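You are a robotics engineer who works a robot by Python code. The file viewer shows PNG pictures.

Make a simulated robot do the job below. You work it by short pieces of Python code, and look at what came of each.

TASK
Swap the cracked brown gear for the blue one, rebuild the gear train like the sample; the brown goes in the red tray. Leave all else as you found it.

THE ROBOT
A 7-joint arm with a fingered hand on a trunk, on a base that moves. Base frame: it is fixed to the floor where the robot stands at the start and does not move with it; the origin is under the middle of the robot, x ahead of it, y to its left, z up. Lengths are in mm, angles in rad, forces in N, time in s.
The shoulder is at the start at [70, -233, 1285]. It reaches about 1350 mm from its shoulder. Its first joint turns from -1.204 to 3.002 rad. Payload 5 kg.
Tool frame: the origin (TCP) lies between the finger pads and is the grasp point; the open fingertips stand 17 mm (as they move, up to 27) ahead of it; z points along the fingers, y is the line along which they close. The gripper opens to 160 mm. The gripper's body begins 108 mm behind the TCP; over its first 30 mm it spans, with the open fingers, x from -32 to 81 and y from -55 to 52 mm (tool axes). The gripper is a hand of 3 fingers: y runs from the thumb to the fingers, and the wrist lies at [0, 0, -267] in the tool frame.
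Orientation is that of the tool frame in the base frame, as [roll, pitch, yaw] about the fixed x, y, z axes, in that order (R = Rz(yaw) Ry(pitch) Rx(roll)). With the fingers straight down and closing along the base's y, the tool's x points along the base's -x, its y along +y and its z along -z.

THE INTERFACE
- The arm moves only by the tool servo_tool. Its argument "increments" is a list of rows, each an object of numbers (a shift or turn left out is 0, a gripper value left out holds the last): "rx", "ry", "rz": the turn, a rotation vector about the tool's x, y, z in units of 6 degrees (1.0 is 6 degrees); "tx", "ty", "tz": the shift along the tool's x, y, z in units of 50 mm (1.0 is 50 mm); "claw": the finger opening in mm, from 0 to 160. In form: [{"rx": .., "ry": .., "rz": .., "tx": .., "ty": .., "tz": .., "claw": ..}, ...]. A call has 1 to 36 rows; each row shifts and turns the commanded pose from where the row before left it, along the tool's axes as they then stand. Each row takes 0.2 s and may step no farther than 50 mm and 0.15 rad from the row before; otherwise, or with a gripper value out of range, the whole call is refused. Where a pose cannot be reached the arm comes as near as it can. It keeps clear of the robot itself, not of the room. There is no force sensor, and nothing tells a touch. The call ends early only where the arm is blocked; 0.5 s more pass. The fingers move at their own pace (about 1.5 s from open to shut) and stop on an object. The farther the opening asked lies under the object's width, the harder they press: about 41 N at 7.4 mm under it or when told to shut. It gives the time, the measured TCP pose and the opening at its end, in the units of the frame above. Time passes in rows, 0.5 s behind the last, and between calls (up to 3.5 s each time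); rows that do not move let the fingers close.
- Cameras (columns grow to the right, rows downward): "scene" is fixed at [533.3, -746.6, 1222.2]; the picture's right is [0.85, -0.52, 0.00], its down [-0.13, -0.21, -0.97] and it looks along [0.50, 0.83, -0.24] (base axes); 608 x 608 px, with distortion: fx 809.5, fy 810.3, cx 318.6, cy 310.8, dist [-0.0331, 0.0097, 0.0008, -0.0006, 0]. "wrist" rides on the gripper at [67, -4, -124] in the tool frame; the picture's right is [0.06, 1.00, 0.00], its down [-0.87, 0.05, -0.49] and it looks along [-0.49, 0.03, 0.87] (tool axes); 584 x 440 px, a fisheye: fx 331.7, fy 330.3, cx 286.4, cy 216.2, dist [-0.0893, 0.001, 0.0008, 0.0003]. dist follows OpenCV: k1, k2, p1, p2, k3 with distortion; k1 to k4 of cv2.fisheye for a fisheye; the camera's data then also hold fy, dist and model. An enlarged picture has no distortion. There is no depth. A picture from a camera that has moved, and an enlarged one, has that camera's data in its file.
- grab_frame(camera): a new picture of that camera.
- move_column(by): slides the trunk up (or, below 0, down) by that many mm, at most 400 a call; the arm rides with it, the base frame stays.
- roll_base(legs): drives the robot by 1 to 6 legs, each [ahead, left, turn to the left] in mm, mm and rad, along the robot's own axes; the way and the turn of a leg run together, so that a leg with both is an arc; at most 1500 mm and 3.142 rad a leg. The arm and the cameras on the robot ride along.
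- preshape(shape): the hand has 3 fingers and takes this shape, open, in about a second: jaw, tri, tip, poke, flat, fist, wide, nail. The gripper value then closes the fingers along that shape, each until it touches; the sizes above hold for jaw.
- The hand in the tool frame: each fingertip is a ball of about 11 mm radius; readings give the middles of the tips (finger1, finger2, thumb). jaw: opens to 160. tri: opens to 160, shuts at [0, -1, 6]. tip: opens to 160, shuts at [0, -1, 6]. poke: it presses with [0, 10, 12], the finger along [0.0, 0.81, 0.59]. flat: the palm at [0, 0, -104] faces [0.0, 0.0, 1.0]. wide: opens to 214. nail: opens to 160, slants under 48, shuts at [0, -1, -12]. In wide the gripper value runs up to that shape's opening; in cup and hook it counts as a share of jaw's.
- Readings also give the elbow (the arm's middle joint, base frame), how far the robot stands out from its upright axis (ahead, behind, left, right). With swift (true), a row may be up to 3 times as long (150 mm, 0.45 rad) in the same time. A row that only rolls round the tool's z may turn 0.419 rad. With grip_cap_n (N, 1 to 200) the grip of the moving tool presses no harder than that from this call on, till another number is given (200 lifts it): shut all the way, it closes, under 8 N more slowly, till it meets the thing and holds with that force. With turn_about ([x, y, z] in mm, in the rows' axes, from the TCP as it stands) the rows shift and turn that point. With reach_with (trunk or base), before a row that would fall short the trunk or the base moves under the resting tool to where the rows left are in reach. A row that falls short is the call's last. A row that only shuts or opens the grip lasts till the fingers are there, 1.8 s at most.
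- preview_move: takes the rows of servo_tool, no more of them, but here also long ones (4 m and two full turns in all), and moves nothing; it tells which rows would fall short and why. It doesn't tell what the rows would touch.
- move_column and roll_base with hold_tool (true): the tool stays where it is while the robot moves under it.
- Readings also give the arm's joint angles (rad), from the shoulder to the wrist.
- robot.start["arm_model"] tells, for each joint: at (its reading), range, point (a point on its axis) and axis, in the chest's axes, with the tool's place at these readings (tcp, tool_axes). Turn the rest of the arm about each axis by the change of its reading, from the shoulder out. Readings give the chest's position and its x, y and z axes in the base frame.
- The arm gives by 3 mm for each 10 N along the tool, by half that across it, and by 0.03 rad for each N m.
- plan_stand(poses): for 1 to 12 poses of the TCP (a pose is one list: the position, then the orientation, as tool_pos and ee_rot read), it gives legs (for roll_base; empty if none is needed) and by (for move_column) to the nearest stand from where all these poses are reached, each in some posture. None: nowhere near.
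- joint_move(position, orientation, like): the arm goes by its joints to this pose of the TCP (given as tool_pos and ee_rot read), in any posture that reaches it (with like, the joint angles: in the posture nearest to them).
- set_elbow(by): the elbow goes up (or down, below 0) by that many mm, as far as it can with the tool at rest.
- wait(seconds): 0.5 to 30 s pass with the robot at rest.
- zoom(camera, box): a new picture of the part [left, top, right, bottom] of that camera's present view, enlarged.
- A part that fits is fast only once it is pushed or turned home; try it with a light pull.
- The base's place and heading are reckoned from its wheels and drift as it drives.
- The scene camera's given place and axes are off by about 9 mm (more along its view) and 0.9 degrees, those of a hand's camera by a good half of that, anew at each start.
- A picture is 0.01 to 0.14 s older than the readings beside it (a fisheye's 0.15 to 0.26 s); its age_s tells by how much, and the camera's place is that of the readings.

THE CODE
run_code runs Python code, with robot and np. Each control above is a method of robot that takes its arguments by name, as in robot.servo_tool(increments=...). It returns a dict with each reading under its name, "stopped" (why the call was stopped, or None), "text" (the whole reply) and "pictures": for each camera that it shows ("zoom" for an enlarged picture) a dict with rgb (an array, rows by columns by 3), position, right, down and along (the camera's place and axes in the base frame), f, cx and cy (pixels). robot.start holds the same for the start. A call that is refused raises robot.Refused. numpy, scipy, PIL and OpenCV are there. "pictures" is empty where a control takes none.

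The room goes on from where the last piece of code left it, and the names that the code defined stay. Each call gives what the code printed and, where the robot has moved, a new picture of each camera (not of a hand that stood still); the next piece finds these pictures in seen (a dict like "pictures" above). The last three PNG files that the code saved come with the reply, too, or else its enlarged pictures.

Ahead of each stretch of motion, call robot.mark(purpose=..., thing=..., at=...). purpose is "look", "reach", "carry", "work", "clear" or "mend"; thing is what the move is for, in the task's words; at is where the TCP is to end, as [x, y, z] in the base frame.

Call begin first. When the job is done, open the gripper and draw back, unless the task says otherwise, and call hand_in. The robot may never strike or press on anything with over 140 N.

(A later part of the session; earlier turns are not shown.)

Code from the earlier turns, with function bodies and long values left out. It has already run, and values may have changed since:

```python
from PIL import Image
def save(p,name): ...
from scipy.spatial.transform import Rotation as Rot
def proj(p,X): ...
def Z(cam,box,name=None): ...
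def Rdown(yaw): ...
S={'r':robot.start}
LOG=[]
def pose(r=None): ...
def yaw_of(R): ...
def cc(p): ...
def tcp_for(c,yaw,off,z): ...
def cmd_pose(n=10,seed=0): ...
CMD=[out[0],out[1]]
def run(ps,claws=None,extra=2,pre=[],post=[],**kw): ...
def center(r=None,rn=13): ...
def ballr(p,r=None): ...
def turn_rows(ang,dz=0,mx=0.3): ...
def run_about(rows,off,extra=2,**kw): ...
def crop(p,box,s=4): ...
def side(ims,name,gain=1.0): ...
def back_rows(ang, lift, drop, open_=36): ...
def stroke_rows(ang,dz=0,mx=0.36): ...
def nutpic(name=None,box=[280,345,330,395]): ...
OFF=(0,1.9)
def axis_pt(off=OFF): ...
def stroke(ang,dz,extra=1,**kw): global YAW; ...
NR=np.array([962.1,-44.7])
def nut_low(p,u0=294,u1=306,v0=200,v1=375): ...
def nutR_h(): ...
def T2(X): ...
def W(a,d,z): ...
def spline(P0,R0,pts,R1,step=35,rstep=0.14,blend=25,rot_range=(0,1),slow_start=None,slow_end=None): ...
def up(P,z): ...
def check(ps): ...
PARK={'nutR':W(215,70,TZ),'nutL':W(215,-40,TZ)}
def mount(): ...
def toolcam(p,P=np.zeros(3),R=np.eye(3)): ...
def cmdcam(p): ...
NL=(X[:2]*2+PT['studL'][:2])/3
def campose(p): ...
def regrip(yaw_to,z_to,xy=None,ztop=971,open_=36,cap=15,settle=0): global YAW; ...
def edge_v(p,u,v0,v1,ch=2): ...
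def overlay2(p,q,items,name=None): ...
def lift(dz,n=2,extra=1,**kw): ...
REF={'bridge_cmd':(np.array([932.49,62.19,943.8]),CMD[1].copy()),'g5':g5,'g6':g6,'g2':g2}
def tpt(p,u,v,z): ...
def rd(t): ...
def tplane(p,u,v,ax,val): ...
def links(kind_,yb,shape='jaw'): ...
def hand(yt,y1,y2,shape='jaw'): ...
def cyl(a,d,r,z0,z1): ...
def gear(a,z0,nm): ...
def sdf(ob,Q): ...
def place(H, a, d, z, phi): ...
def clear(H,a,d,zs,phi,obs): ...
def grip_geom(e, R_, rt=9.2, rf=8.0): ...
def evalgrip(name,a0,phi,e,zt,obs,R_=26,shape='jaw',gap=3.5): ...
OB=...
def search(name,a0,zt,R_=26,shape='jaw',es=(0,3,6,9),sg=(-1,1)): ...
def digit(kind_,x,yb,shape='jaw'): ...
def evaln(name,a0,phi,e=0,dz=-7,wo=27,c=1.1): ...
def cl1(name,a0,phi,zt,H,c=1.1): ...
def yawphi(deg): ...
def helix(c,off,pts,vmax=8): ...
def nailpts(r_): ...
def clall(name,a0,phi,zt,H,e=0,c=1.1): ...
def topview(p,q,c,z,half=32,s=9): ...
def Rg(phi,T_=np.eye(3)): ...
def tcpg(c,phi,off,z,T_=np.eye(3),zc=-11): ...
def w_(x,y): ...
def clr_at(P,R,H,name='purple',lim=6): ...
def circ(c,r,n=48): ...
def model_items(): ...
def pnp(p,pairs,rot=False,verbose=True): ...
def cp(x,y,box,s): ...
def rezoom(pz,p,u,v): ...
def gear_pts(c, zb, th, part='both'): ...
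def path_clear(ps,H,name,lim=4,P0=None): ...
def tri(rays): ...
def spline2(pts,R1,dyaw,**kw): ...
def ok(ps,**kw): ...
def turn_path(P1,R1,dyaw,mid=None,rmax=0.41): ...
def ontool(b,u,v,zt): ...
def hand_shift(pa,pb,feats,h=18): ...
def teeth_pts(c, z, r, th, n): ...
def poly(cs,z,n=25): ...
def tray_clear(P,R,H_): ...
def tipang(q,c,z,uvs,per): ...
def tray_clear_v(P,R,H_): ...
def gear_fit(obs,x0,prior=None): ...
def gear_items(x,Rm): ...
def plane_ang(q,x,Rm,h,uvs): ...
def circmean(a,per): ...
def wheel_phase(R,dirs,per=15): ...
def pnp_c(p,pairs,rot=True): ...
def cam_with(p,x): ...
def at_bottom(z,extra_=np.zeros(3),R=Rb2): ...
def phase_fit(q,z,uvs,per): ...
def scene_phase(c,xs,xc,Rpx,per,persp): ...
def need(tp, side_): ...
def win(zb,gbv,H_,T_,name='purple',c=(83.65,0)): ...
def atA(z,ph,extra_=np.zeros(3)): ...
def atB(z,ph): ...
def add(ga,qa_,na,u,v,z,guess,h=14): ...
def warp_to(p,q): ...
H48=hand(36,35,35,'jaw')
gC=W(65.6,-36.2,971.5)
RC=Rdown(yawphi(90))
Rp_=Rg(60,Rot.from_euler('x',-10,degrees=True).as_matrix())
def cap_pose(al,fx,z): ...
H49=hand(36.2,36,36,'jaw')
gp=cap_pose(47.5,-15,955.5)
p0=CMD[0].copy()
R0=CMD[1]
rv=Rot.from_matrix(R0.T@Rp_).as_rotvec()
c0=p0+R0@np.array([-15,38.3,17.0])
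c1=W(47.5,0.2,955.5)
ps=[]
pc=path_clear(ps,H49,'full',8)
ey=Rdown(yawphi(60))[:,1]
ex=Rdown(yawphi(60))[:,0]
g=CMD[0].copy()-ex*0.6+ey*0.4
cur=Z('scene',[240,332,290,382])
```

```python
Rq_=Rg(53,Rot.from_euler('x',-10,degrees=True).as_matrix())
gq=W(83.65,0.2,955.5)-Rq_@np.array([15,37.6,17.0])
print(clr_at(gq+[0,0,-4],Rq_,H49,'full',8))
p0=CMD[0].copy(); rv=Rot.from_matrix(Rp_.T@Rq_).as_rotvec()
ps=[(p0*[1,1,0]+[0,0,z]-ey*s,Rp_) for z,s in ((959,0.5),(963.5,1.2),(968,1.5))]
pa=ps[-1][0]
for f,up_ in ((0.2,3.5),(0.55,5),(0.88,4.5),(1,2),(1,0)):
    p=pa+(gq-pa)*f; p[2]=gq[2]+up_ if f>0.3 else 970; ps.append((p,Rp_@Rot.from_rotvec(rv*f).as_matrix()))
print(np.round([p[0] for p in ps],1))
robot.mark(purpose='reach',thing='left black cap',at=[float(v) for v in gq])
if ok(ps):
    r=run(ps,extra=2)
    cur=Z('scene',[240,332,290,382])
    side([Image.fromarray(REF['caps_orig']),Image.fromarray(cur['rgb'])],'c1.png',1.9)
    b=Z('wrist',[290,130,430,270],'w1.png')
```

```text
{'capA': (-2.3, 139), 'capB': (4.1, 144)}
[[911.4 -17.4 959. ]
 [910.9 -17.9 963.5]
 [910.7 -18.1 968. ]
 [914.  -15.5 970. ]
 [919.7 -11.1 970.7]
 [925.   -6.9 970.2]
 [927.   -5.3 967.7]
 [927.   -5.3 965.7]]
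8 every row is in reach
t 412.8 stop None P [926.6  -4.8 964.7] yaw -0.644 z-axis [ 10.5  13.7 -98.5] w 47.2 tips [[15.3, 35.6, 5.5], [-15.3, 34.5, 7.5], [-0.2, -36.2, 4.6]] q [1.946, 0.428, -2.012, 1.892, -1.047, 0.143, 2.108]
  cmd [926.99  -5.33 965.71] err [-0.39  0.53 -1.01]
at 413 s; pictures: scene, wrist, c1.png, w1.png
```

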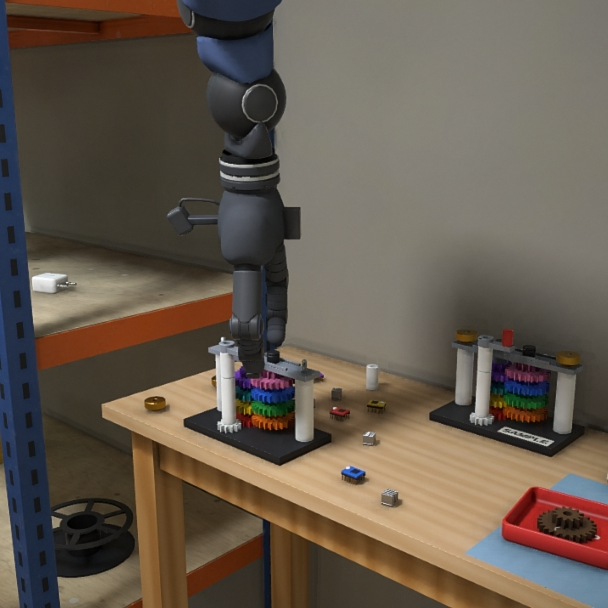

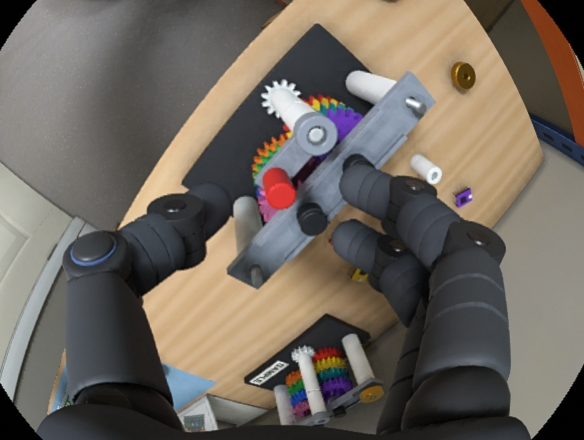

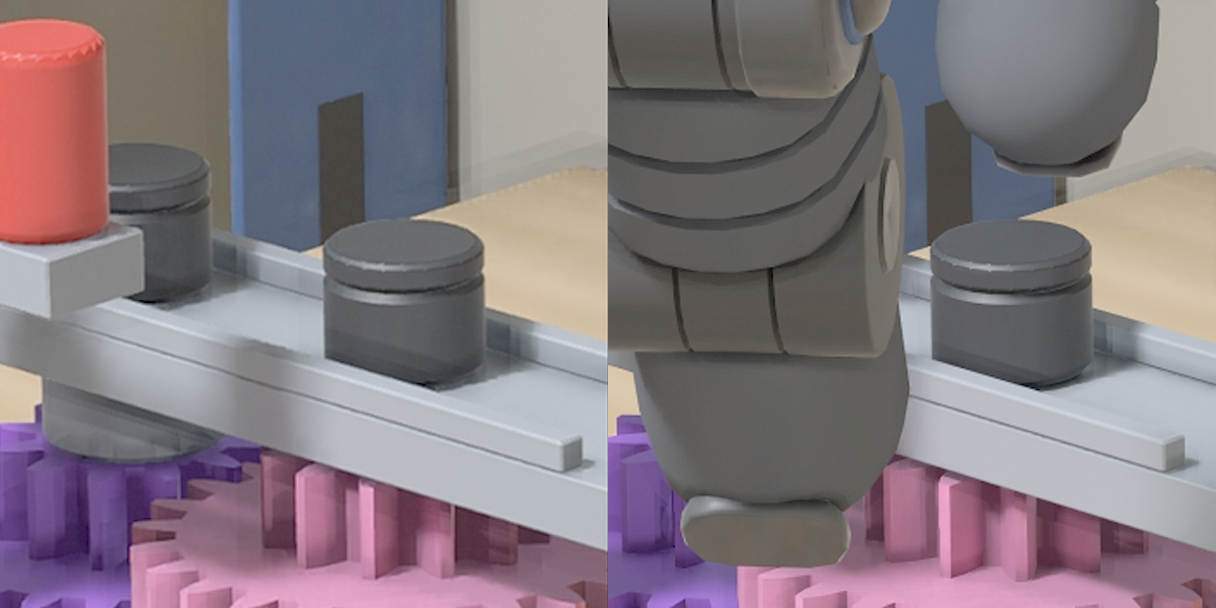

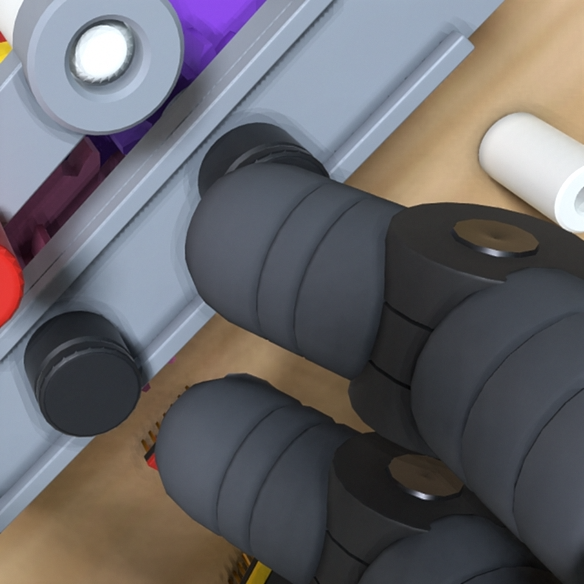

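```python
ey=Rdown(yawphi(53))[:,1]; ex=Rdown(yawphi(53))[:,0]
g=CMD[0].copy()-ex*0.4-ey*0.3
robot.mark(purpose='work',thing='left black cap',at=[float(g[0]),float(g[1]),962.0])
r=run([(g*[1,1,0]+[0,0,z]+ey*s,Rq_) for z,s in ((964.4,0),(962.6,0.2),(960.6,0.6),(958.6,1.0),(957.1,1.3),(956,1.5))],extra=2)
b=Z('wrist',[290,130,430,270],'w1.png')
# the nuts, for the next step
a=Z('scene',[135,385,175,425],'s1.png')
```

```text
t 414.5 stop None P [928.2  -5.  962. ] yaw -0.644 z-axis [ 10.8  15.6 -98.2] w 47.3 tips [[14.9, 32.7, 5.0], [-15.3, 34.5, 7.5], [-0.2, -36.2, 4.6]] q [1.934, 0.436, -2.009, 1.89, -1.033, 0.134, 2.098]
  cmd [928.04  -4.61 956.  ] err [ 0.16 -0.39  6.  ]
at 415 s; pictures: scene, wrist, w1.png, s1.png
```

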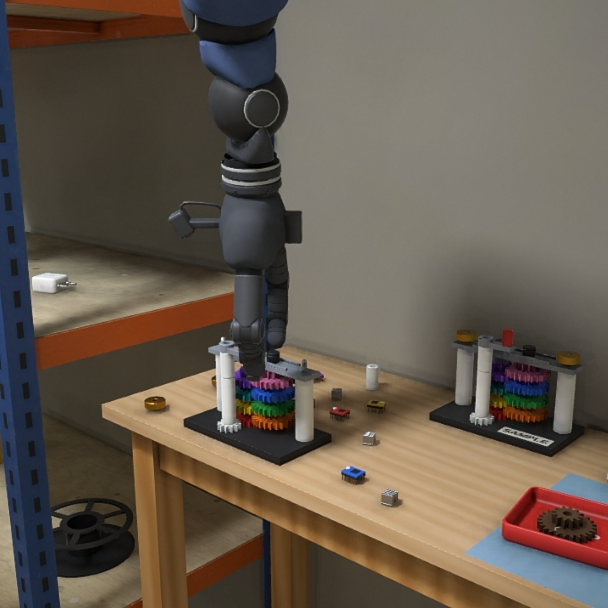

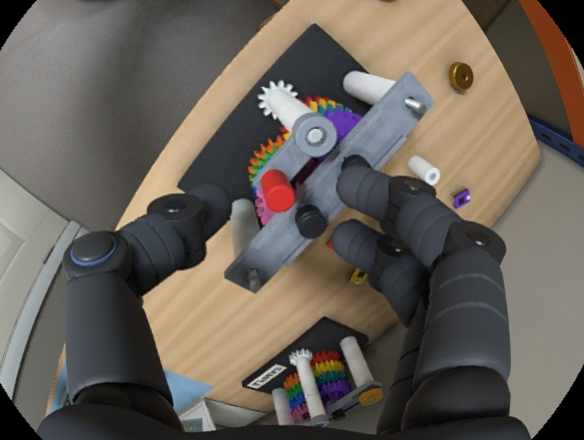

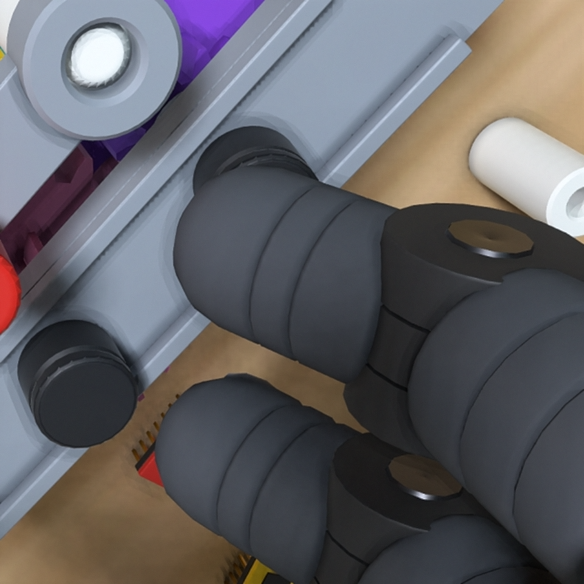

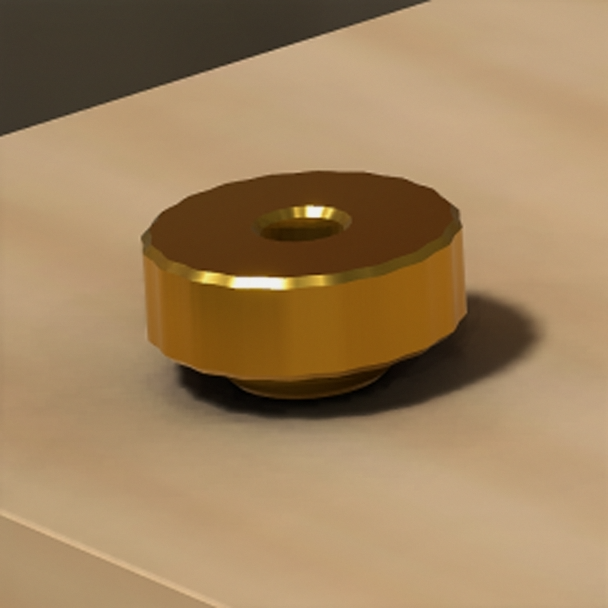

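```python
print(OFF,NR,NL)
for l in LOG:
    if 95<l['clock']<161: print(l['clock'],l['tool_pos'],round(yaw_of(Rot.from_euler('xyz',l['ee_rot']).as_matrix()),3),l['width'],l['fingertips'],l['joint angles'][-1])
p0=CMD[0].copy()
pu=[(p0*[1,1,0]+[0,0,z]-ey*s,Rq_) for z,s in ((959.5,0.5),(966,1.2),(978,1.5),(992,1.5),(1003,1.5))]
robot.mark(purpose='clear',thing='left black cap',at=[float(v) for v in pu[-1][0]])
print(path_clear(pu[1:],H49,'full',5))
if ok(pu):
    r=run(pu,extra=0)
    cur=Z('scene',[240,332,290,382])
    side([Image.fromarray(REF['caps_orig']),Image.fromarray(cur['rgb'])],'c1.png',1.9)
```

```text
(0, 1.9) [962.1 -44.7] [926.82  82.25]
97.1 [924.9, 83.4, 963.1] -1.841 11.4 [[15.3, 12.5, 4.7], [-15.4, 14.2, 5.4], [-0.6, -9.6, 0.6]] -2.782
104.2 [924.8, 82.5, 962.8] -1.359 13.0 [[14.7, 12.9, 4.6], [-15.4, 14.4, 5.6], [-0.1, -9.3, -0.4]] 2.826
109.1 [925.2, 85.2, 964.5] -1.842 12.4 [[14.7, 12.9, 4.6], [-15.7, 14.3, 4.1], [-0.6, -8.4, 0.7]] -2.793
116.8 [924.1, 82.3, 965.9] -1.364 10.3 [[14.7, 12.9, 4.6], [-15.7, 14.3, 4.1], [-0.6, -8.4, 0.7]] 2.827
121.5 [926.0, 84.2, 965.4] -1.853 9.7 [[15.1, 13.2, 6.0], [-15.1, 14.7, 6.2], [-0.6, -8.4, 0.7]] -2.791
129.0 [924.1, 81.7, 966.4] -1.364 12.3 [[14.5, 14.3, 5.1], [-14.9, 13.4, 4.9], [-0.6, -8.4, 0.7]] 2.845
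133.9 [925.5, 83.4, 966.3] -1.849 12.3 [[14.5, 14.3, 5.1], [-14.9, 13.4, 4.9], [-0.6, -8.4, 0.7]] -2.786
141.3 [924.9, 82.7, 966.3] -1.364 11.6 [[14.5, 14.3, 5.1], [-14.9, 14.2, 6.8], [-0.4, -9.8, 0.5]] 2.826
146.0 [924.4, 82.3, 967.0] -1.852 11.1 [[14.5, 14.3, 5.1], [-14.5, 12.7, 5.4], [-0.4, -9.8, 0.5]] -2.791
152.7 [923.8, 81.1, 957.8] -1.1 15.6 [[14.7, 18.7, 5.7], [-15.5, 18.3, 5.7], [-0.1, -17.9, 4.8]] 2.571
153.3 [923.8, 82.3, 961.9] -1.1 15.1 [[14.7, 18.7, 5.7], [-15.5, 18.3, 5.7], [-0.1, -17.9, 4.8]] 2.569
158.0 [865.2, 148.2, 869.0] 0.272 14.8 [[14.7, 18.7, 5.7], [-15.5, 18.3, 5.7], [-0.1, -17.9, 4.8]] 1.408
160.1 [865.2, 147.9, 868.6] 0.272 34.3 [[14.8, 27.3, 6.1], [-15.5, 26.8, 6.5], [-0.2, -27.5, 3.7]] 1.407
{'capA': (-5.5, 139, 0, 958.5), 'capB': (3.0, 144, 0, 958.5)}
5 every row is in reach
t 415.9 stop None P [ 927.8   -6.7 1003.3] yaw -0.644 z-axis [ 10.4  13.8 -98.5] w 47.2 tips [[15.7, 35.3, 7.3], [-15.3, 34.5, 7.5], [-0.2, -36.2, 4.6]] q [1.986, 0.435, -1.986, 1.895, -1.077, 0.188, 2.112]
  cmd [ 927.13   -5.81 1003.  ] err [ 0.67 -0.89  0.3 ]
at 416 s; pictures: scene, wrist, c1.png
```

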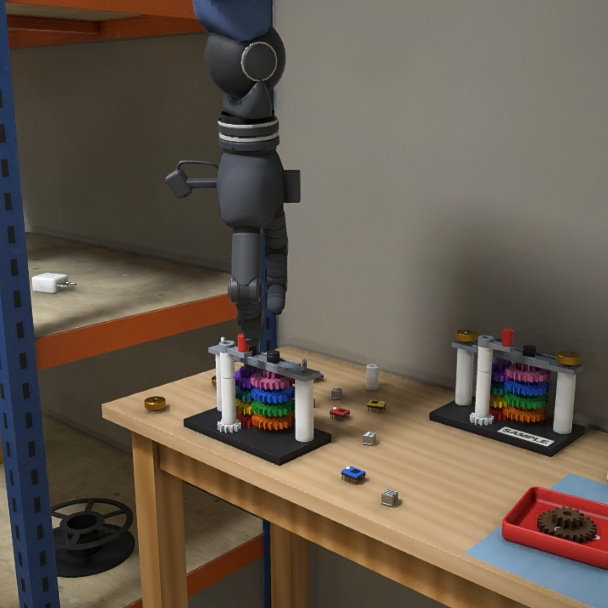

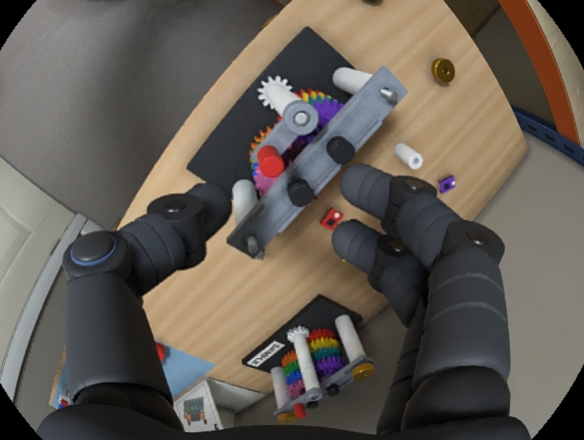

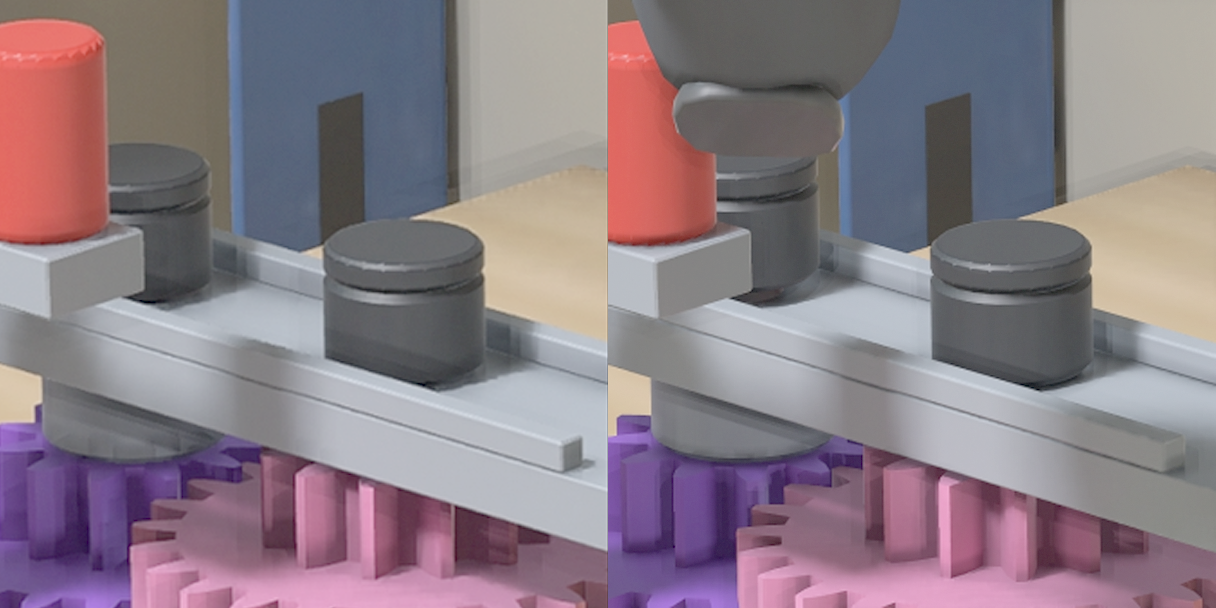

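```python
Rq_=Rg(72,Rot.from_euler('x',-10,degrees=True).as_matrix())
gq=W(83.65,0.2,955.5)-Rq_@np.array([-14.4,37.6,17.0])
print(clr_at(gq+[0,0,-4],Rq_,H49,'full',8))
ps=spline(CMD[0],CMD[1],[gq*[1,1,0]+[0,0,1002],gq],Rq_,step=20,rstep=0.12,blend=[14],rot_range=(0,0.5),slow_end=(3,5))
pc=path_clear(ps,H49,'full',6); print(pc)
robot.mark(purpose='mend',thing='left black cap',at=[float(v) for v in gq])
if ok(ps) and all(v[0]>0.5 for v in pc.values()):
    r=run(ps,extra=2)
    cur=Z('scene',[228,322,278,372]); b=Z('wrist',[290,170,410,290])
    side([Image.fromarray(cur['rgb']).resize((584,584)),Image.fromarray(b['rgb'])],'c1.png',1.9)
    print(proj(cc(cur),W(83.65,0,952.6))*584/608)
```

```text
{'capA': (-2.3, 211)}
{'capA': (1.7, 210, 6, 965.7)}
7 every row is in reach
t 417.7 stop None P [898.3  24.3 966.5] yaw -0.972 z-axis [ 14.2  10.2 -98.5] w 47.5 tips [[15.6, 33.7, 6.6], [-15.3, 34.5, 7.5], [-0.2, -36.2, 4.6]] q [1.929, 0.377, -1.958, 1.95, -1.112, 0.072, 2.534]
  cmd [897.88  25.21 965.71] err [ 0.42 -0.91  0.79]
[[263.9  267.49]]
at 418 s; pictures: scene, wrist, c1.png
```

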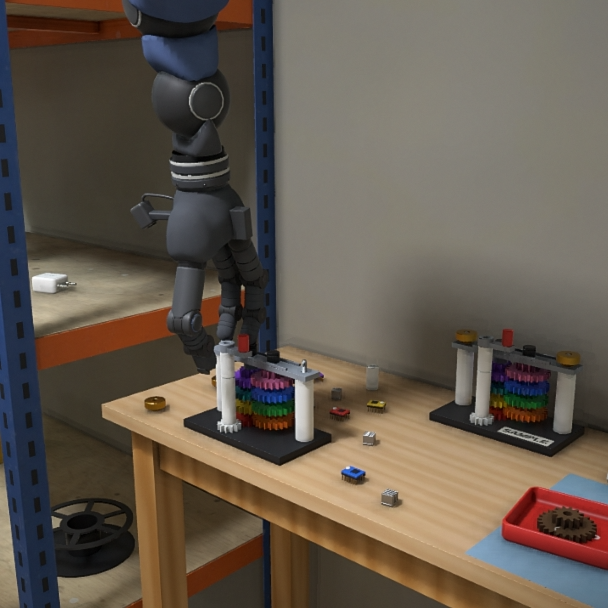

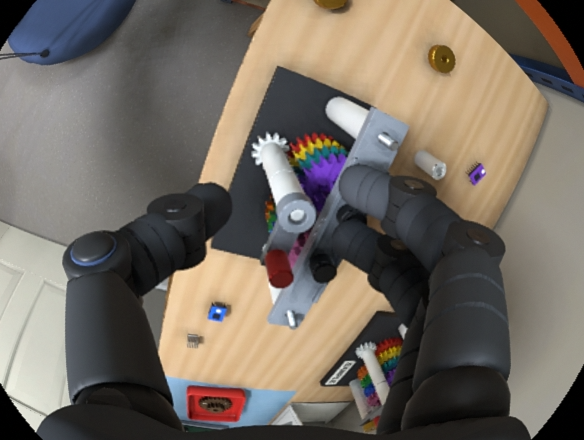

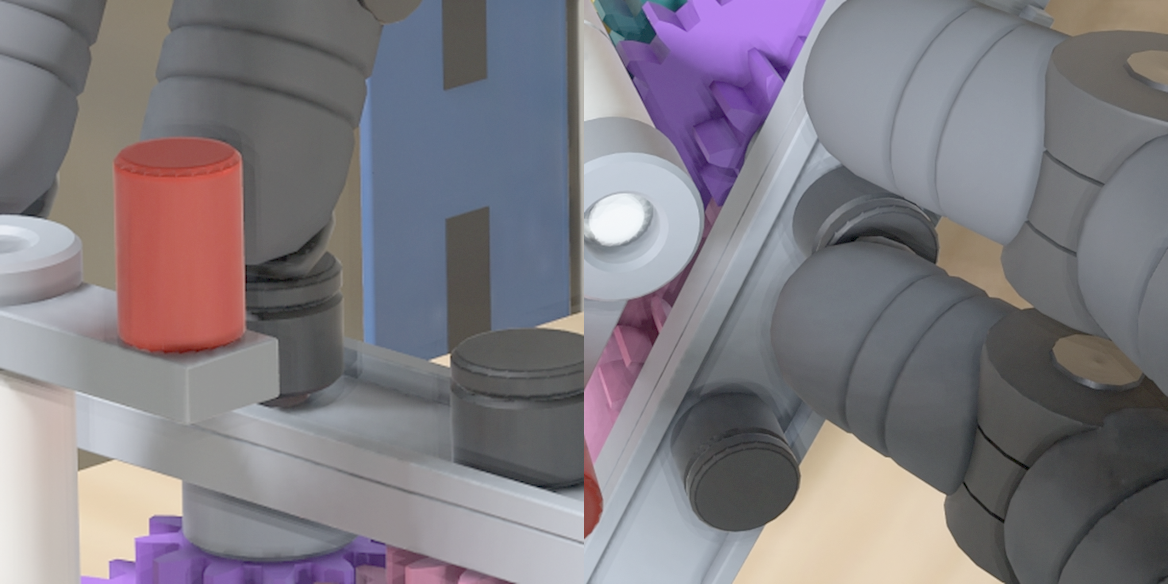

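```python
ey=Rdown(yawphi(72))[:,1]; ex=Rdown(yawphi(72))[:,0]
g=CMD[0].copy()+ey*0.5
robot.mark(purpose='work',thing='left black cap',at=[float(g[0]),float(g[1]),962.0])
r=run([(g*[1,1,0]+[0,0,z]+ey*s,Rq_) for z,s in ((964.4,0),(962.5,0.3),(960.3,0.8),(958,1.4),(956,1.9),(954.4,2.2),(953.6,2.4))],extra=2)
cur=Z('scene',[240,332,290,382])
side([Image.fromarray(REF['caps_orig']),Image.fromarray(cur['rgb'])],'c1.png',1.9)
b=Z('wrist',[290,170,410,290]); side([Image.fromarray(b['rgb'])],'w1.png',1.9)
```

```text
t 420.0 stop None P [901.6  28.5 961.1] yaw -0.975 z-axis [ 16.5  10.1 -98.1] w 46.8 tips [[15.6, 33.7, 6.6], [-15.1, 31.6, 4.7], [-0.2, -36.2, 4.6]] q [1.927, 0.368, -1.974, 1.95, -1.098, 0.044, 2.541]
  cmd [900.29  26.84 953.6 ] err [1.31 1.66 7.5 ]
at 420 s; pictures: scene, wrist, c1.png, w1.png
```

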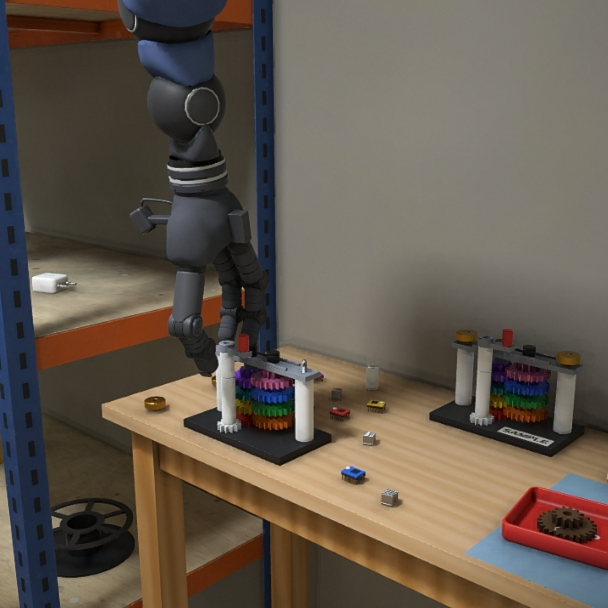

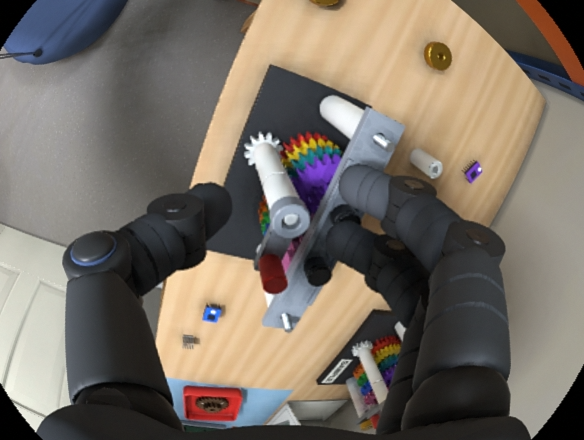

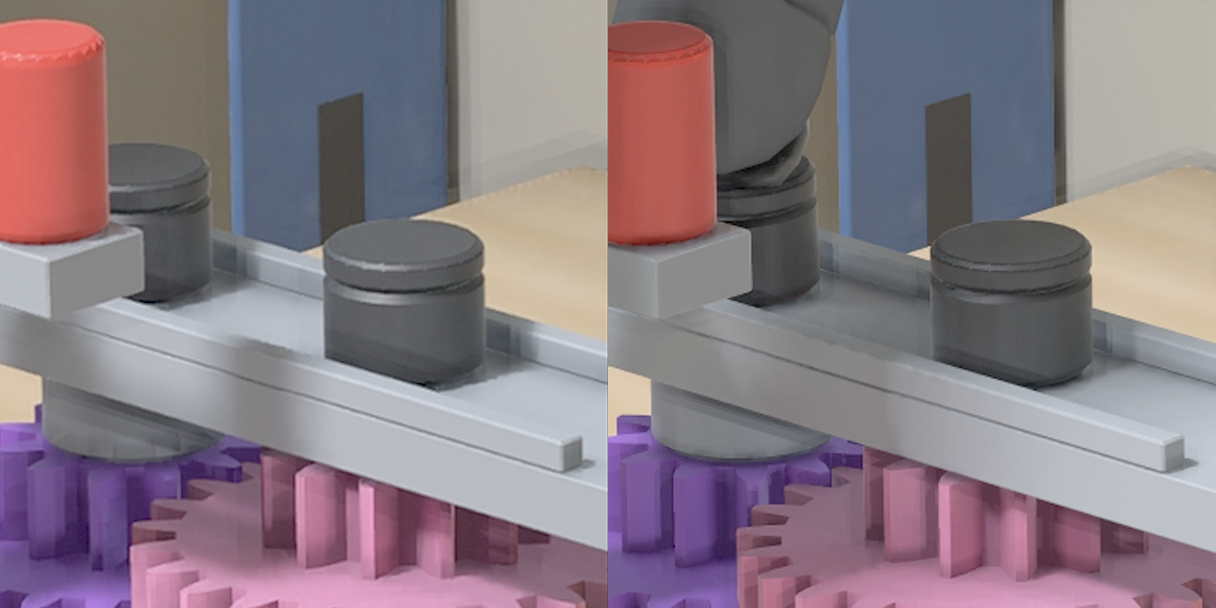

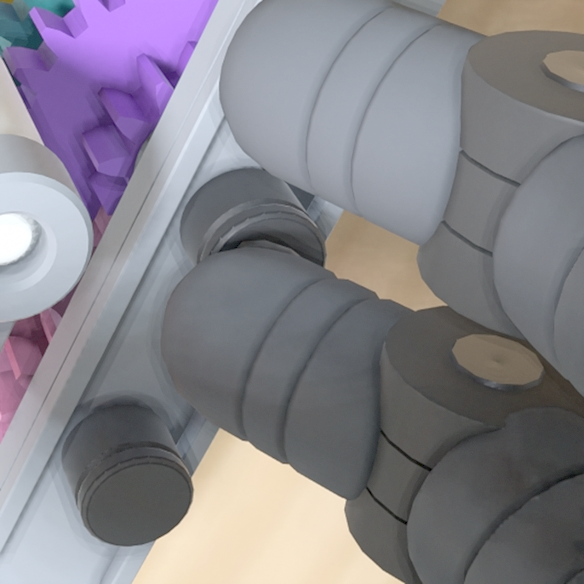

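```python
p0=CMD[0].copy()
pu=[(p0*[1,1,0]+[0,0,z]-ey*s,Rq_) for z,s in ((957,0.8),(962,1.8),(968,2.4),(976,2.4))]
robot.mark(purpose='clear',thing='left black cap',at=[float(p0[0]),float(p0[1]),1003.0])
r=run(pu,extra=0)
cur=Z('scene',[240,332,290,382])
side([Image.fromarray(REF['caps_orig']),Image.fromarray(cur['rgb'])],'c1.png',1.9)
```

```text
t 421.4 stop None P [899.1  25.5 976.4] yaw -0.972 z-axis [ 14.2   9.6 -98.5] w 47.9 tips [[15.6, 33.7, 6.6], [-14.6, 35.1, 5.8], [-0.2, -36.2, 4.6]] q [1.943, 0.372, -1.957, 1.946, -1.121, 0.087, 2.538]
  cmd [898.3   25.49 976.  ] err [0.8  0.01 0.4 ]
at 421 s; pictures: scene, wrist, c1.png
```

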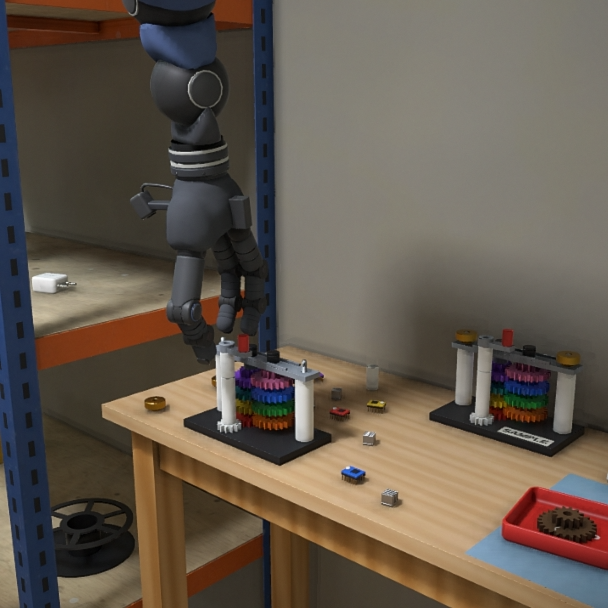

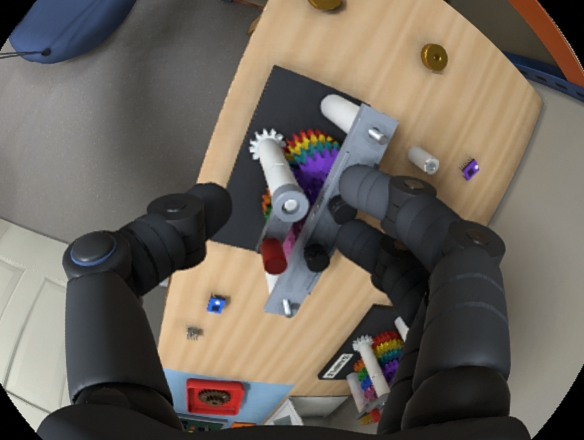

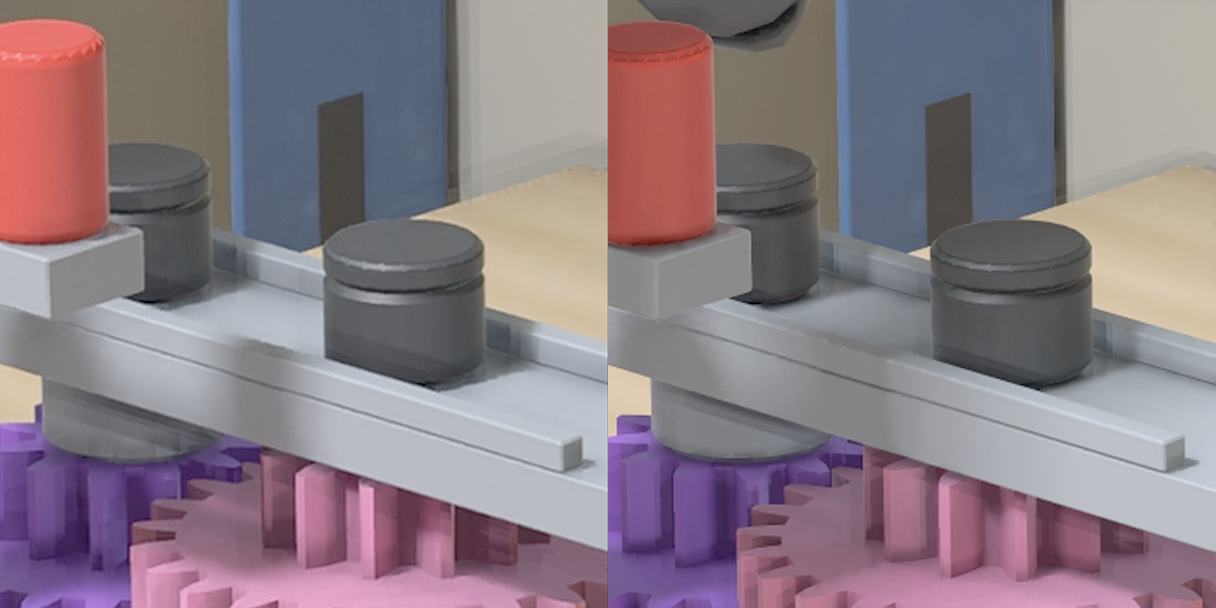

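```python
print(S['r']['text'])
a=robot.grab_frame(camera='scene')['pictures']['scene']; b=robot.grab_frame(camera='wrist')['pictures']['wrist']
save(a,'a.png'); save(b,'b.png')
```

```text
clock: 421.4
tool_pos: [899.1, 25.5, 976.4]
ee_rot: [2.969, 0.001, 2.17]
width: 47.9
shape: jaw
fingertips: [[15.6, 33.7, 6.6], [-14.6, 35.1, 5.8], [-0.2, -36.2, 4.6]]
joint angles: [1.943, 0.372, -1.957, 1.946, -1.121, 0.087, 2.538]
elbow: [753.7, -400.1, 1467.8]
joints allow a turn about the tool's z of: [0.524, -5.76]
trunk travel left (down, up): [-676.0, 264.0]
robot x, y, heading: [178.0, 3.5, -0.001]
stands out: [794.0, 280.0, 280.0, 495.0]
chest position: [184.6, -1.4, 1284.8]
chest axes: [[1.0, 0.0017, -0.0047], [-0.0017, 1.0, 0.0026], [0.0047, -0.0026, 1.0]]
at 421 s; pictures: a.png, b.png
```

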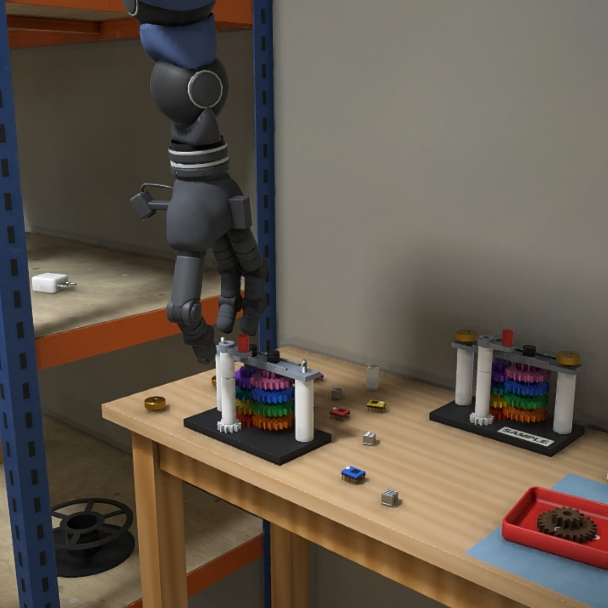

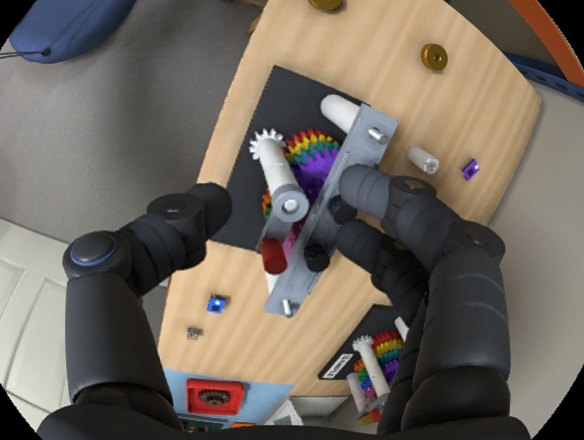

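```python
for i,l in enumerate(LOG[:48]):
    P,R=pose(l); print(i,l.get('clock'),l.get('stopped'),np.round(P,1),'yaw %.2f'%yaw_of(R),'w',l.get('width'),l.get('shape'),np.round(l.get('joint angles'),2), np.round(np.array(l['fingertips'])[:,1:].ravel(),1))
print(OB['full'].keys())
```

```text
0 4.0 None [ 700.7  -44.4 1086.6] yaw 0.29 w 117.9 jaw [ 2.14  0.41 -1.99  1.92 -1.23  0.42  1.19] [ 69.9   5.8  70.6   5.7 -72.1   5.4]
1 6.2 None [ 879.2  -41.3 1086.3] yaw 0.29 w 117.9 jaw [ 2.14  0.41 -1.99  1.92 -1.23  0.42  1.19] [ 69.9   5.8  70.6   5.7 -72.1   5.4]
2 8.5 None [ 938.   -45.3 1045.5] yaw -0.50 w 86.5 jaw [ 2.04  0.38 -1.99  1.78 -1.25  0.37  1.86] [ 54.2   6.   53.6   6.2 -54.8   4.7]
3 9.0 None [ 938.   -45.4 1045.5] yaw -0.50 w 89.0 jaw [ 2.04  0.38 -2.    1.78 -1.25  0.37  1.86] [ 54.9   6.6  55.    5.9 -57.    4.8]
4 11.2 None [958.9 -46.7 985.3] yaw -1.29 w 37.5 jaw [ 1.96  0.37 -2.01  1.72 -1.23  0.32  2.61] [ 28.4   6.   28.9   6.2 -31.5   4.6]
5 14.4 None [959.2 -44.2 962.9] yaw -1.30 w 11.1 jaw [ 1.93  0.36 -2.02  1.71 -1.22  0.29  2.62] [13.   5.4 16.9  5.7 -9.7  0.7]
6 17.9 None [964.9 -46.1 962.6] yaw 1.75 w 10.1 jaw [ 2.04  0.31 -2.19  1.73 -1.05  0.36 -0.37] [11.9  4.8 14.9  5.9 -9.7  0.7]
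7 20.4 None [961.1 -41.5 964. ] yaw -2.03 w 10.1 jaw [ 2.09  0.27 -2.29  1.74 -0.93  0.4  -2.83] [11.9  4.8 14.9  5.9 -9.7  0.7]
8 27.4 None [960.2 -44.1 959.3] yaw -1.54 w 16.0 jaw [ 1.9   0.37 -1.98  1.71 -1.25  0.26  2.86] [ 16.8   6.1  16.7   6.1 -19.7   4.3]
9 31.8 None [960.8 -44.  961.4] yaw -2.03 w 16.0 jaw [ 2.18  0.19 -2.44  1.77 -0.75  0.45 -2.75] [ 18.1   5.4  14.8   6.4 -19.7   4.3]
10 32.4 None [960.2 -42.8 962.8] yaw -2.03 w 15.3 jaw [ 2.17  0.2  -2.42  1.76 -0.78  0.45 -2.76] [ 18.1   5.4  14.8   6.4 -18.4   4.1]
11 39.2 None [960.4 -43.6 959.6] yaw -1.55 w 15.3 jaw [ 1.88  0.38 -1.95  1.7  -1.28  0.25  2.86] [ 17.    5.6  20.2   7.1 -20.2   4.3]
12 41.3 stopped in row 8: the arm was blocked; the commanded pose is now the measured one [980.3 -42.9 970.4] yaw 0.06 w 4.8 jaw [ 2.    0.34 -2.13  1.73 -1.08  0.27  1.3 ] [13.8  7.4  7.7  4.5 -4.5 -0.1]
13 45.4 None [960.3 -43.5 961.7] yaw -1.55 w 35.3 jaw [ 1.88  0.39 -1.95  1.71 -1.28  0.24  2.86] [ 28.8   5.4  28.    7.  -30.3   5.8]
14 46.7 None [960.2 -43.3 961.9] yaw -1.55 w 12.7 jaw [ 1.88  0.39 -1.95  1.71 -1.28  0.24  2.86] [ 16.    5.6  16.3   7.  -20.4   5.2]
15 51.9 None [959.5 -43.6 965.9] yaw -2.03 w 10.9 jaw [ 2.09  0.27 -2.28  1.74 -0.95  0.4  -2.83] [ 13.9   4.7  14.1   5.9 -16.8   4.2]
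16 58.9 None [960.8 -44.2 962.4] yaw -1.54 w 15.2 jaw [ 1.9   0.38 -1.98  1.71 -1.25  0.26  2.86] [ 17.7   6.1  17.8   6.7 -19.1   5.3]
17 64.0 None [962.3 -44.5 966.4] yaw -2.03 w 12.6 jaw [ 2.08  0.28 -2.26  1.74 -0.96  0.39 -2.84] [13.8  5.5 14.1  4.5 -9.8  1.3]
18 70.6 None [959.7 -45.1 962.8] yaw -1.55 w 13.4 jaw [ 1.89  0.39 -1.96  1.72 -1.26  0.25  2.86] [ 17.8   6.   17.4   7.  -18.9   5.3]
19 75.8 None [961.3 -43.2 965.2] yaw -2.03 w 14.3 jaw [ 2.1   0.27 -2.3   1.75 -0.92  0.4  -2.82] [ 17.8   6.   17.8   5.3 -16.7   4. ]
20 78.4 None [960.1 -44.7 959.7] yaw -2.03 w 16.3 jaw [ 2.09  0.27 -2.3   1.75 -0.92  0.4  -2.82] [ 18.9   6.5  18.    6.3 -18.9   3.5]
21 79.2 None [960.1 -44.6 962.1] yaw -2.03 w 16.0 jaw [ 2.1   0.27 -2.3   1.75 -0.92  0.4  -2.82] [ 18.9   6.5  17.2   6.2 -19.    4.2]
22 82.9 None [967.5 184.8 873.3] yaw -2.86 w 15.8 jaw [ 1.86 -0.06 -2.14  1.42 -1.03  0.36 -1.92] [ 18.9   6.5  17.2   6.2 -18.3   4.3]
23 83.6 None [966.8 183.8 868.1] yaw -2.86 w 15.8 jaw [ 1.85 -0.06 -2.14  1.42 -1.03  0.35 -1.92] [ 18.9   6.5  17.2   6.2 -18.3   4.3]
24 85.0 None [967.2 183.5 868.8] yaw -2.86 w 33.9 jaw [ 1.85 -0.06 -2.14  1.42 -1.03  0.36 -1.92] [ 27.7   5.8  26.7   5.8 -28.4   4.8]
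25 89.5 None [923.   81.  975.5] yaw -1.36 w 36.1 jaw [ 1.89  0.2  -1.91  1.69 -1.27  0.27  2.83] [ 27.8   5.4  28.1   6.1 -29.9   4.7]
26 91.8 None [924.2  81.7 959.9] yaw -1.36 w 13.6 jaw [ 1.87  0.2  -1.91  1.68 -1.26  0.25  2.83] [ 15.4   5.6  18.1   5.9 -17.7   3.6]
27 92.4 None [924.   82.6 963.7] yaw -1.36 w 11.9 jaw [ 1.87  0.2  -1.91  1.68 -1.26  0.26  2.83] [12.5  4.7 15.   5.  -8.8  1. ]
28 97.1 None [924.9  83.4 963.1] yaw -1.84 w 11.4 jaw [ 2.15  0.05 -2.33  1.74 -0.76  0.46 -2.78] [12.5  4.7 14.2  5.4 -9.6  0.6]
29 104.2 None [924.8  82.5 962.8] yaw -1.36 w 13.0 jaw [ 1.87  0.2  -1.9   1.68 -1.27  0.26  2.83] [12.9  4.6 14.4  5.6 -9.3 -0.4]
30 109.1 None [925.2  85.2 964.5] yaw -1.84 w 12.4 jaw [ 2.14  0.05 -2.32  1.73 -0.78  0.46 -2.79] [12.9  4.6 14.3  4.1 -8.4  0.7]
31 116.8 None [924.1  82.3 965.9] yaw -1.36 w 10.3 jaw [ 1.86  0.2  -1.89  1.68 -1.28  0.26  2.83] [12.9  4.6 14.3  4.1 -8.4  0.7]
32 121.5 None [926.   84.2 965.4] yaw -1.85 w 9.7 jaw [ 2.14  0.06 -2.3   1.73 -0.8   0.45 -2.79] [13.2  6.  14.7  6.2 -8.4  0.7]
33 129.0 None [924.1  81.7 966.4] yaw -1.36 w 12.3 jaw [ 1.9   0.19 -1.95  1.69 -1.23  0.29  2.84] [14.3  5.1 13.4  4.9 -8.4  0.7]
34 133.9 None [925.5  83.4 966.3] yaw -1.85 w 12.3 jaw [ 2.15  0.05 -2.31  1.74 -0.79  0.46 -2.79] [14.3  5.1 13.4  4.9 -8.4  0.7]
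35 141.3 None [924.9  82.7 966.3] yaw -1.36 w 11.6 jaw [ 1.87  0.2  -1.89  1.67 -1.29  0.26  2.83] [14.3  5.1 14.2  6.8 -9.8  0.5]
36 146.0 None [924.4  82.3 967. ] yaw -1.85 w 11.1 jaw [ 2.14  0.06 -2.3   1.73 -0.81  0.46 -2.79] [14.3  5.1 12.7  5.4 -9.8  0.5]
37 152.7 None [923.8  81.1 957.8] yaw -1.10 w 15.6 jaw [ 1.86  0.2  -1.91  1.68 -1.26  0.26  2.57] [ 18.7   5.7  18.3   5.7 -17.9   4.8]
38 153.3 None [923.8  82.3 961.9] yaw -1.10 w 15.1 jaw [ 1.87  0.2  -1.91  1.68 -1.27  0.26  2.57] [ 18.7   5.7  18.3   5.7 -17.9   4.8]
39 158.0 None [865.2 148.2 869. ] yaw 0.27 w 14.8 jaw [ 1.89  0.04 -2.1   1.74 -1.01  0.23  1.41] [ 18.7   5.7  18.3   5.7 -17.9   4.8]
40 160.1 None [865.2 147.9 868.6] yaw 0.27 w 34.3 jaw [ 1.89  0.04 -2.1   1.74 -1.01  0.23  1.41] [ 27.3   6.1  26.8   6.5 -27.5   3.7]
41 163.0 None [ 949.3   -0.1 1013.8] yaw 0.27 w 33.2 jaw [ 2.08  0.27 -2.13  1.74 -1.09  0.41  1.16] [ 27.3   6.1  27.3   6.2 -29.7   5.5]
42 163.9 None [ 949.1    0.2 1013.8] yaw 0.27 w 157.7 nail [ 2.08  0.27 -2.13  1.74 -1.09  0.41  1.16] [ 86.2   7.3  88.1   6.4 -90.    6. ]
43 166.0 None [ 950.1    1.1 1000.6] yaw 0.27 w 42.6 nail [ 2.06  0.27 -2.13  1.74 -1.08  0.4   1.16] [ 25.1 -12.1  27.  -12.5 -34.8 -12. ]
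44 167.0 None [ 950.1    1.1 1000.5] yaw 0.27 w 23.1 nail [ 2.06  0.27 -2.13  1.74 -1.08  0.4   1.16] [ 20.4 -11.9  22.  -12.5 -24.1 -13.4]
45 167.9 None [ 950.     1.1 1000.5] yaw 0.27 w 154.5 jaw [ 2.06  0.27 -2.13  1.74 -1.08  0.4   1.16] [ 89.4   6.8  89.1   7.2 -88.2   6.2]
46 171.1 None [930.7  60.9 983.7] yaw -1.30 w 40.1 jaw [ 1.91  0.23 -1.92  1.69 -1.26  0.29  2.75] [ 30.1   5.9  30.9   5.8 -31.6   5.3]
47 172.3 None [932.2  61.7 942.7] yaw -1.30 w 40.3 jaw [ 1.87  0.22 -1.95  1.69 -1.23  0.25  2.75] [ 30.1   5.9  30.9   5.8 -31.6   5.3]
dict_keys(['postR', 'studR', 'postL', 'studL', 'col', 'hub', 'knob', 'arm', 'bridge', 'rail1', 'rail2', 'capA', 'capB'])
at 421 s; pictures: none, as the robot has not moved
```

```python
def flow(pts,dyaw,R1,rot_range=(0,1),step=35,rstep=0.40,blend=25,slow_start=None,slow_end=None):
    P0,R0=CMD[0].copy(),CMD[1].copy()
    ps=spline(P0,R0,pts,(dyaw,),step=step,rstep=rstep,blend=blend,rot_range=rot_range,slow_start=slow_start,slow_end=slow_end)
    rv=Rot.from_matrix((Rot.from_euler('z',dyaw).as_matrix()@R0).T@R1).as_rotvec()
    out=[];acc=0;prev=R0
    for P,R in ps:
        acc+=Rot.from_matrix(R@prev.T).as_rotvec()[2]; prev=R
        out.append((P,R@Rot.from_rotvec(rv*acc/dyaw).as_matrix()))
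    return out
yaw0=yawphi(72); print(yaw0)
YP=3.42
hov=tcp_for(PARK['nutR_seen'],YP,(0,3.5),897)
ps=flow([np.r_[CMD[0][:2],1012],np.r_[hov[:2]+np.array([-12,-25]),1005],np.r_[hov[:2],935],hov],YP-yaw0,Rdown(YP),rot_range=(0.09,0.86),blend=[14,60,20],step=30)
prev=CMD[1];acc=yaw0
for P,R in ps:
    d=Rot.from_matrix(R@prev.T).as_rotvec(); acc+=d[2]; prev=R
    print(np.round(P,1),np.round(T2(P)[:2]),'yaw %.2f d %.2f'%(acc,np.linalg.norm(d)))
print(path_clear(ps,H48,'full',12))
print(ok(ps))
```

```text
-0.9775454731280411
[898.3  25.5 985.7] [ 85. -42.] yaw -0.98 d 0.00
[ 899.1   27.3 1006.5] [ 87. -41.] yaw -0.92 d 0.06
[ 908.8   49.3 1010.8] [105. -25.] yaw -0.54 d 0.38
[ 916.8   67.5 1009.8] [120. -12.] yaw -0.15 d 0.39
[ 923.8   83.5 1009. ] [134.  -1.] yaw 0.24 d 0.39
[ 930.3   98.2 1008.2] [146.   9.] yaw 0.63 d 0.39
[ 936.6  112.4 1007.3] [158.  19.] yaw 1.02 d 0.39
[ 942.7  126.3 1005.3] [170.  29.] yaw 1.41 d 0.39
[ 948.8  140.  1001.3] [181.  38.] yaw 1.80 d 0.39
[954.8 153.4 994.6] [192.  48.] yaw 2.19 d 0.39
[960.2 165.4 983.4] [203.  56.] yaw 2.58 d 0.39
[964.3 174.  966. ] [210.  63.] yaw 2.97 d 0.39
[968.1 181.9 941.9] [216.  68.] yaw 3.35 d 0.38
[969.6 185.  918.6] [219.  71.] yaw 3.42 d 0.07
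[969.6 185.1 903.5] [219.  71.] yaw 3.42 d 0.00
[969.6 185.1 897. ] [219.  71.] yaw 3.42 d 0.00
{}
16 every row is in reach
True
at 421 s; pictures: scene, wrist
```

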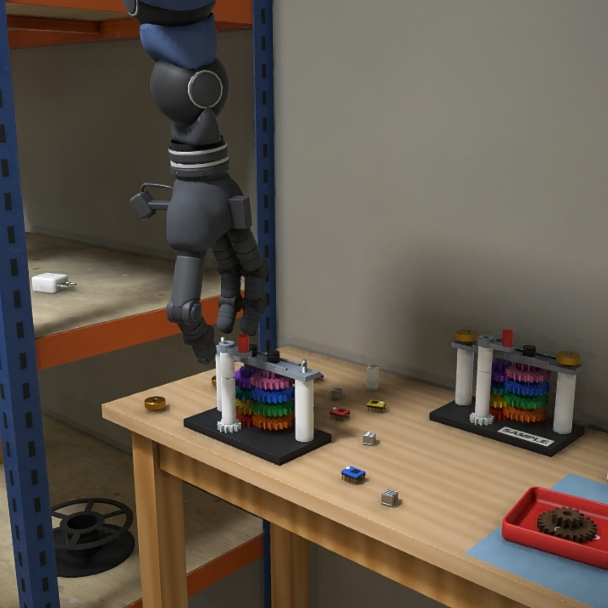

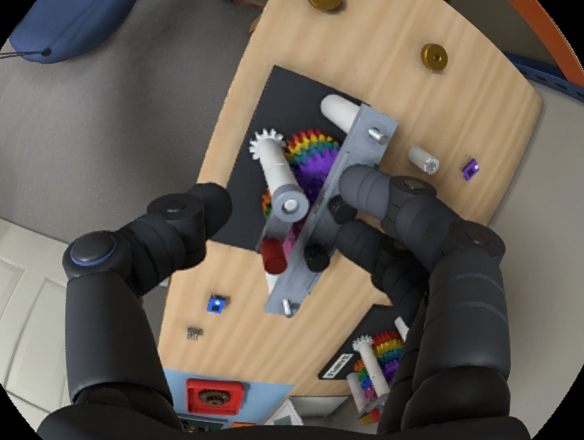

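```python
ps=flow([np.r_[CMD[0][:2],1018],np.r_[hov[:2]+np.array([-12,-25]),1008],np.r_[hov[:2],935],hov],YP-yaw0,Rdown(YP),rot_range=(0.12,0.86),blend=[14,60,20],step=28,slow_start=(20,10))
print([np.round(p[0][2]) for p in ps]); print(path_clear(ps,H48,'full',12))
if ok(ps):
    robot.mark(purpose='reach',thing='right brass nut',at=[float(x) for x in tcp_for(PARK['nutR_seen'],YP,(0,3.5),870.3)])
    cl=[None]*len(ps); cl[5]=36
    run(ps,cl,swift=True); YAW=YP
```

```text
[np.float64(984.0), np.float64(994.0), np.float64(1006.0), np.float64(1017.0), np.float64(1015.0), np.float64(1014.0), np.float64(1013.0), np.float64(1012.0), np.float64(1010.0), np.float64(1007.0), np.float64(1002.0), np.float64(994.0), np.float64(982.0), np.float64(964.0), np.float64(940.0), np.float64(918.0), np.float64(903.0), np.float64(897.0)]
{}
18 every row is in reach
t 425.6 stop None P [970.9 185.8 896.4] yaw -2.864 z-axis [  -0.2    0.3 -100. ] w 35.0 tips [[15.7, 27.6, 7.3], [-14.8, 29.0, 6.5], [-0.1, -29.8, 5.0]] q [2.079, -0.202, -2.468, 1.489, -0.586, 0.562, -1.665]
  cmd [969.58 185.09 897.  ] err [ 1.32  0.71 -0.6 ]
at 426 s; pictures: scene, wrist
```

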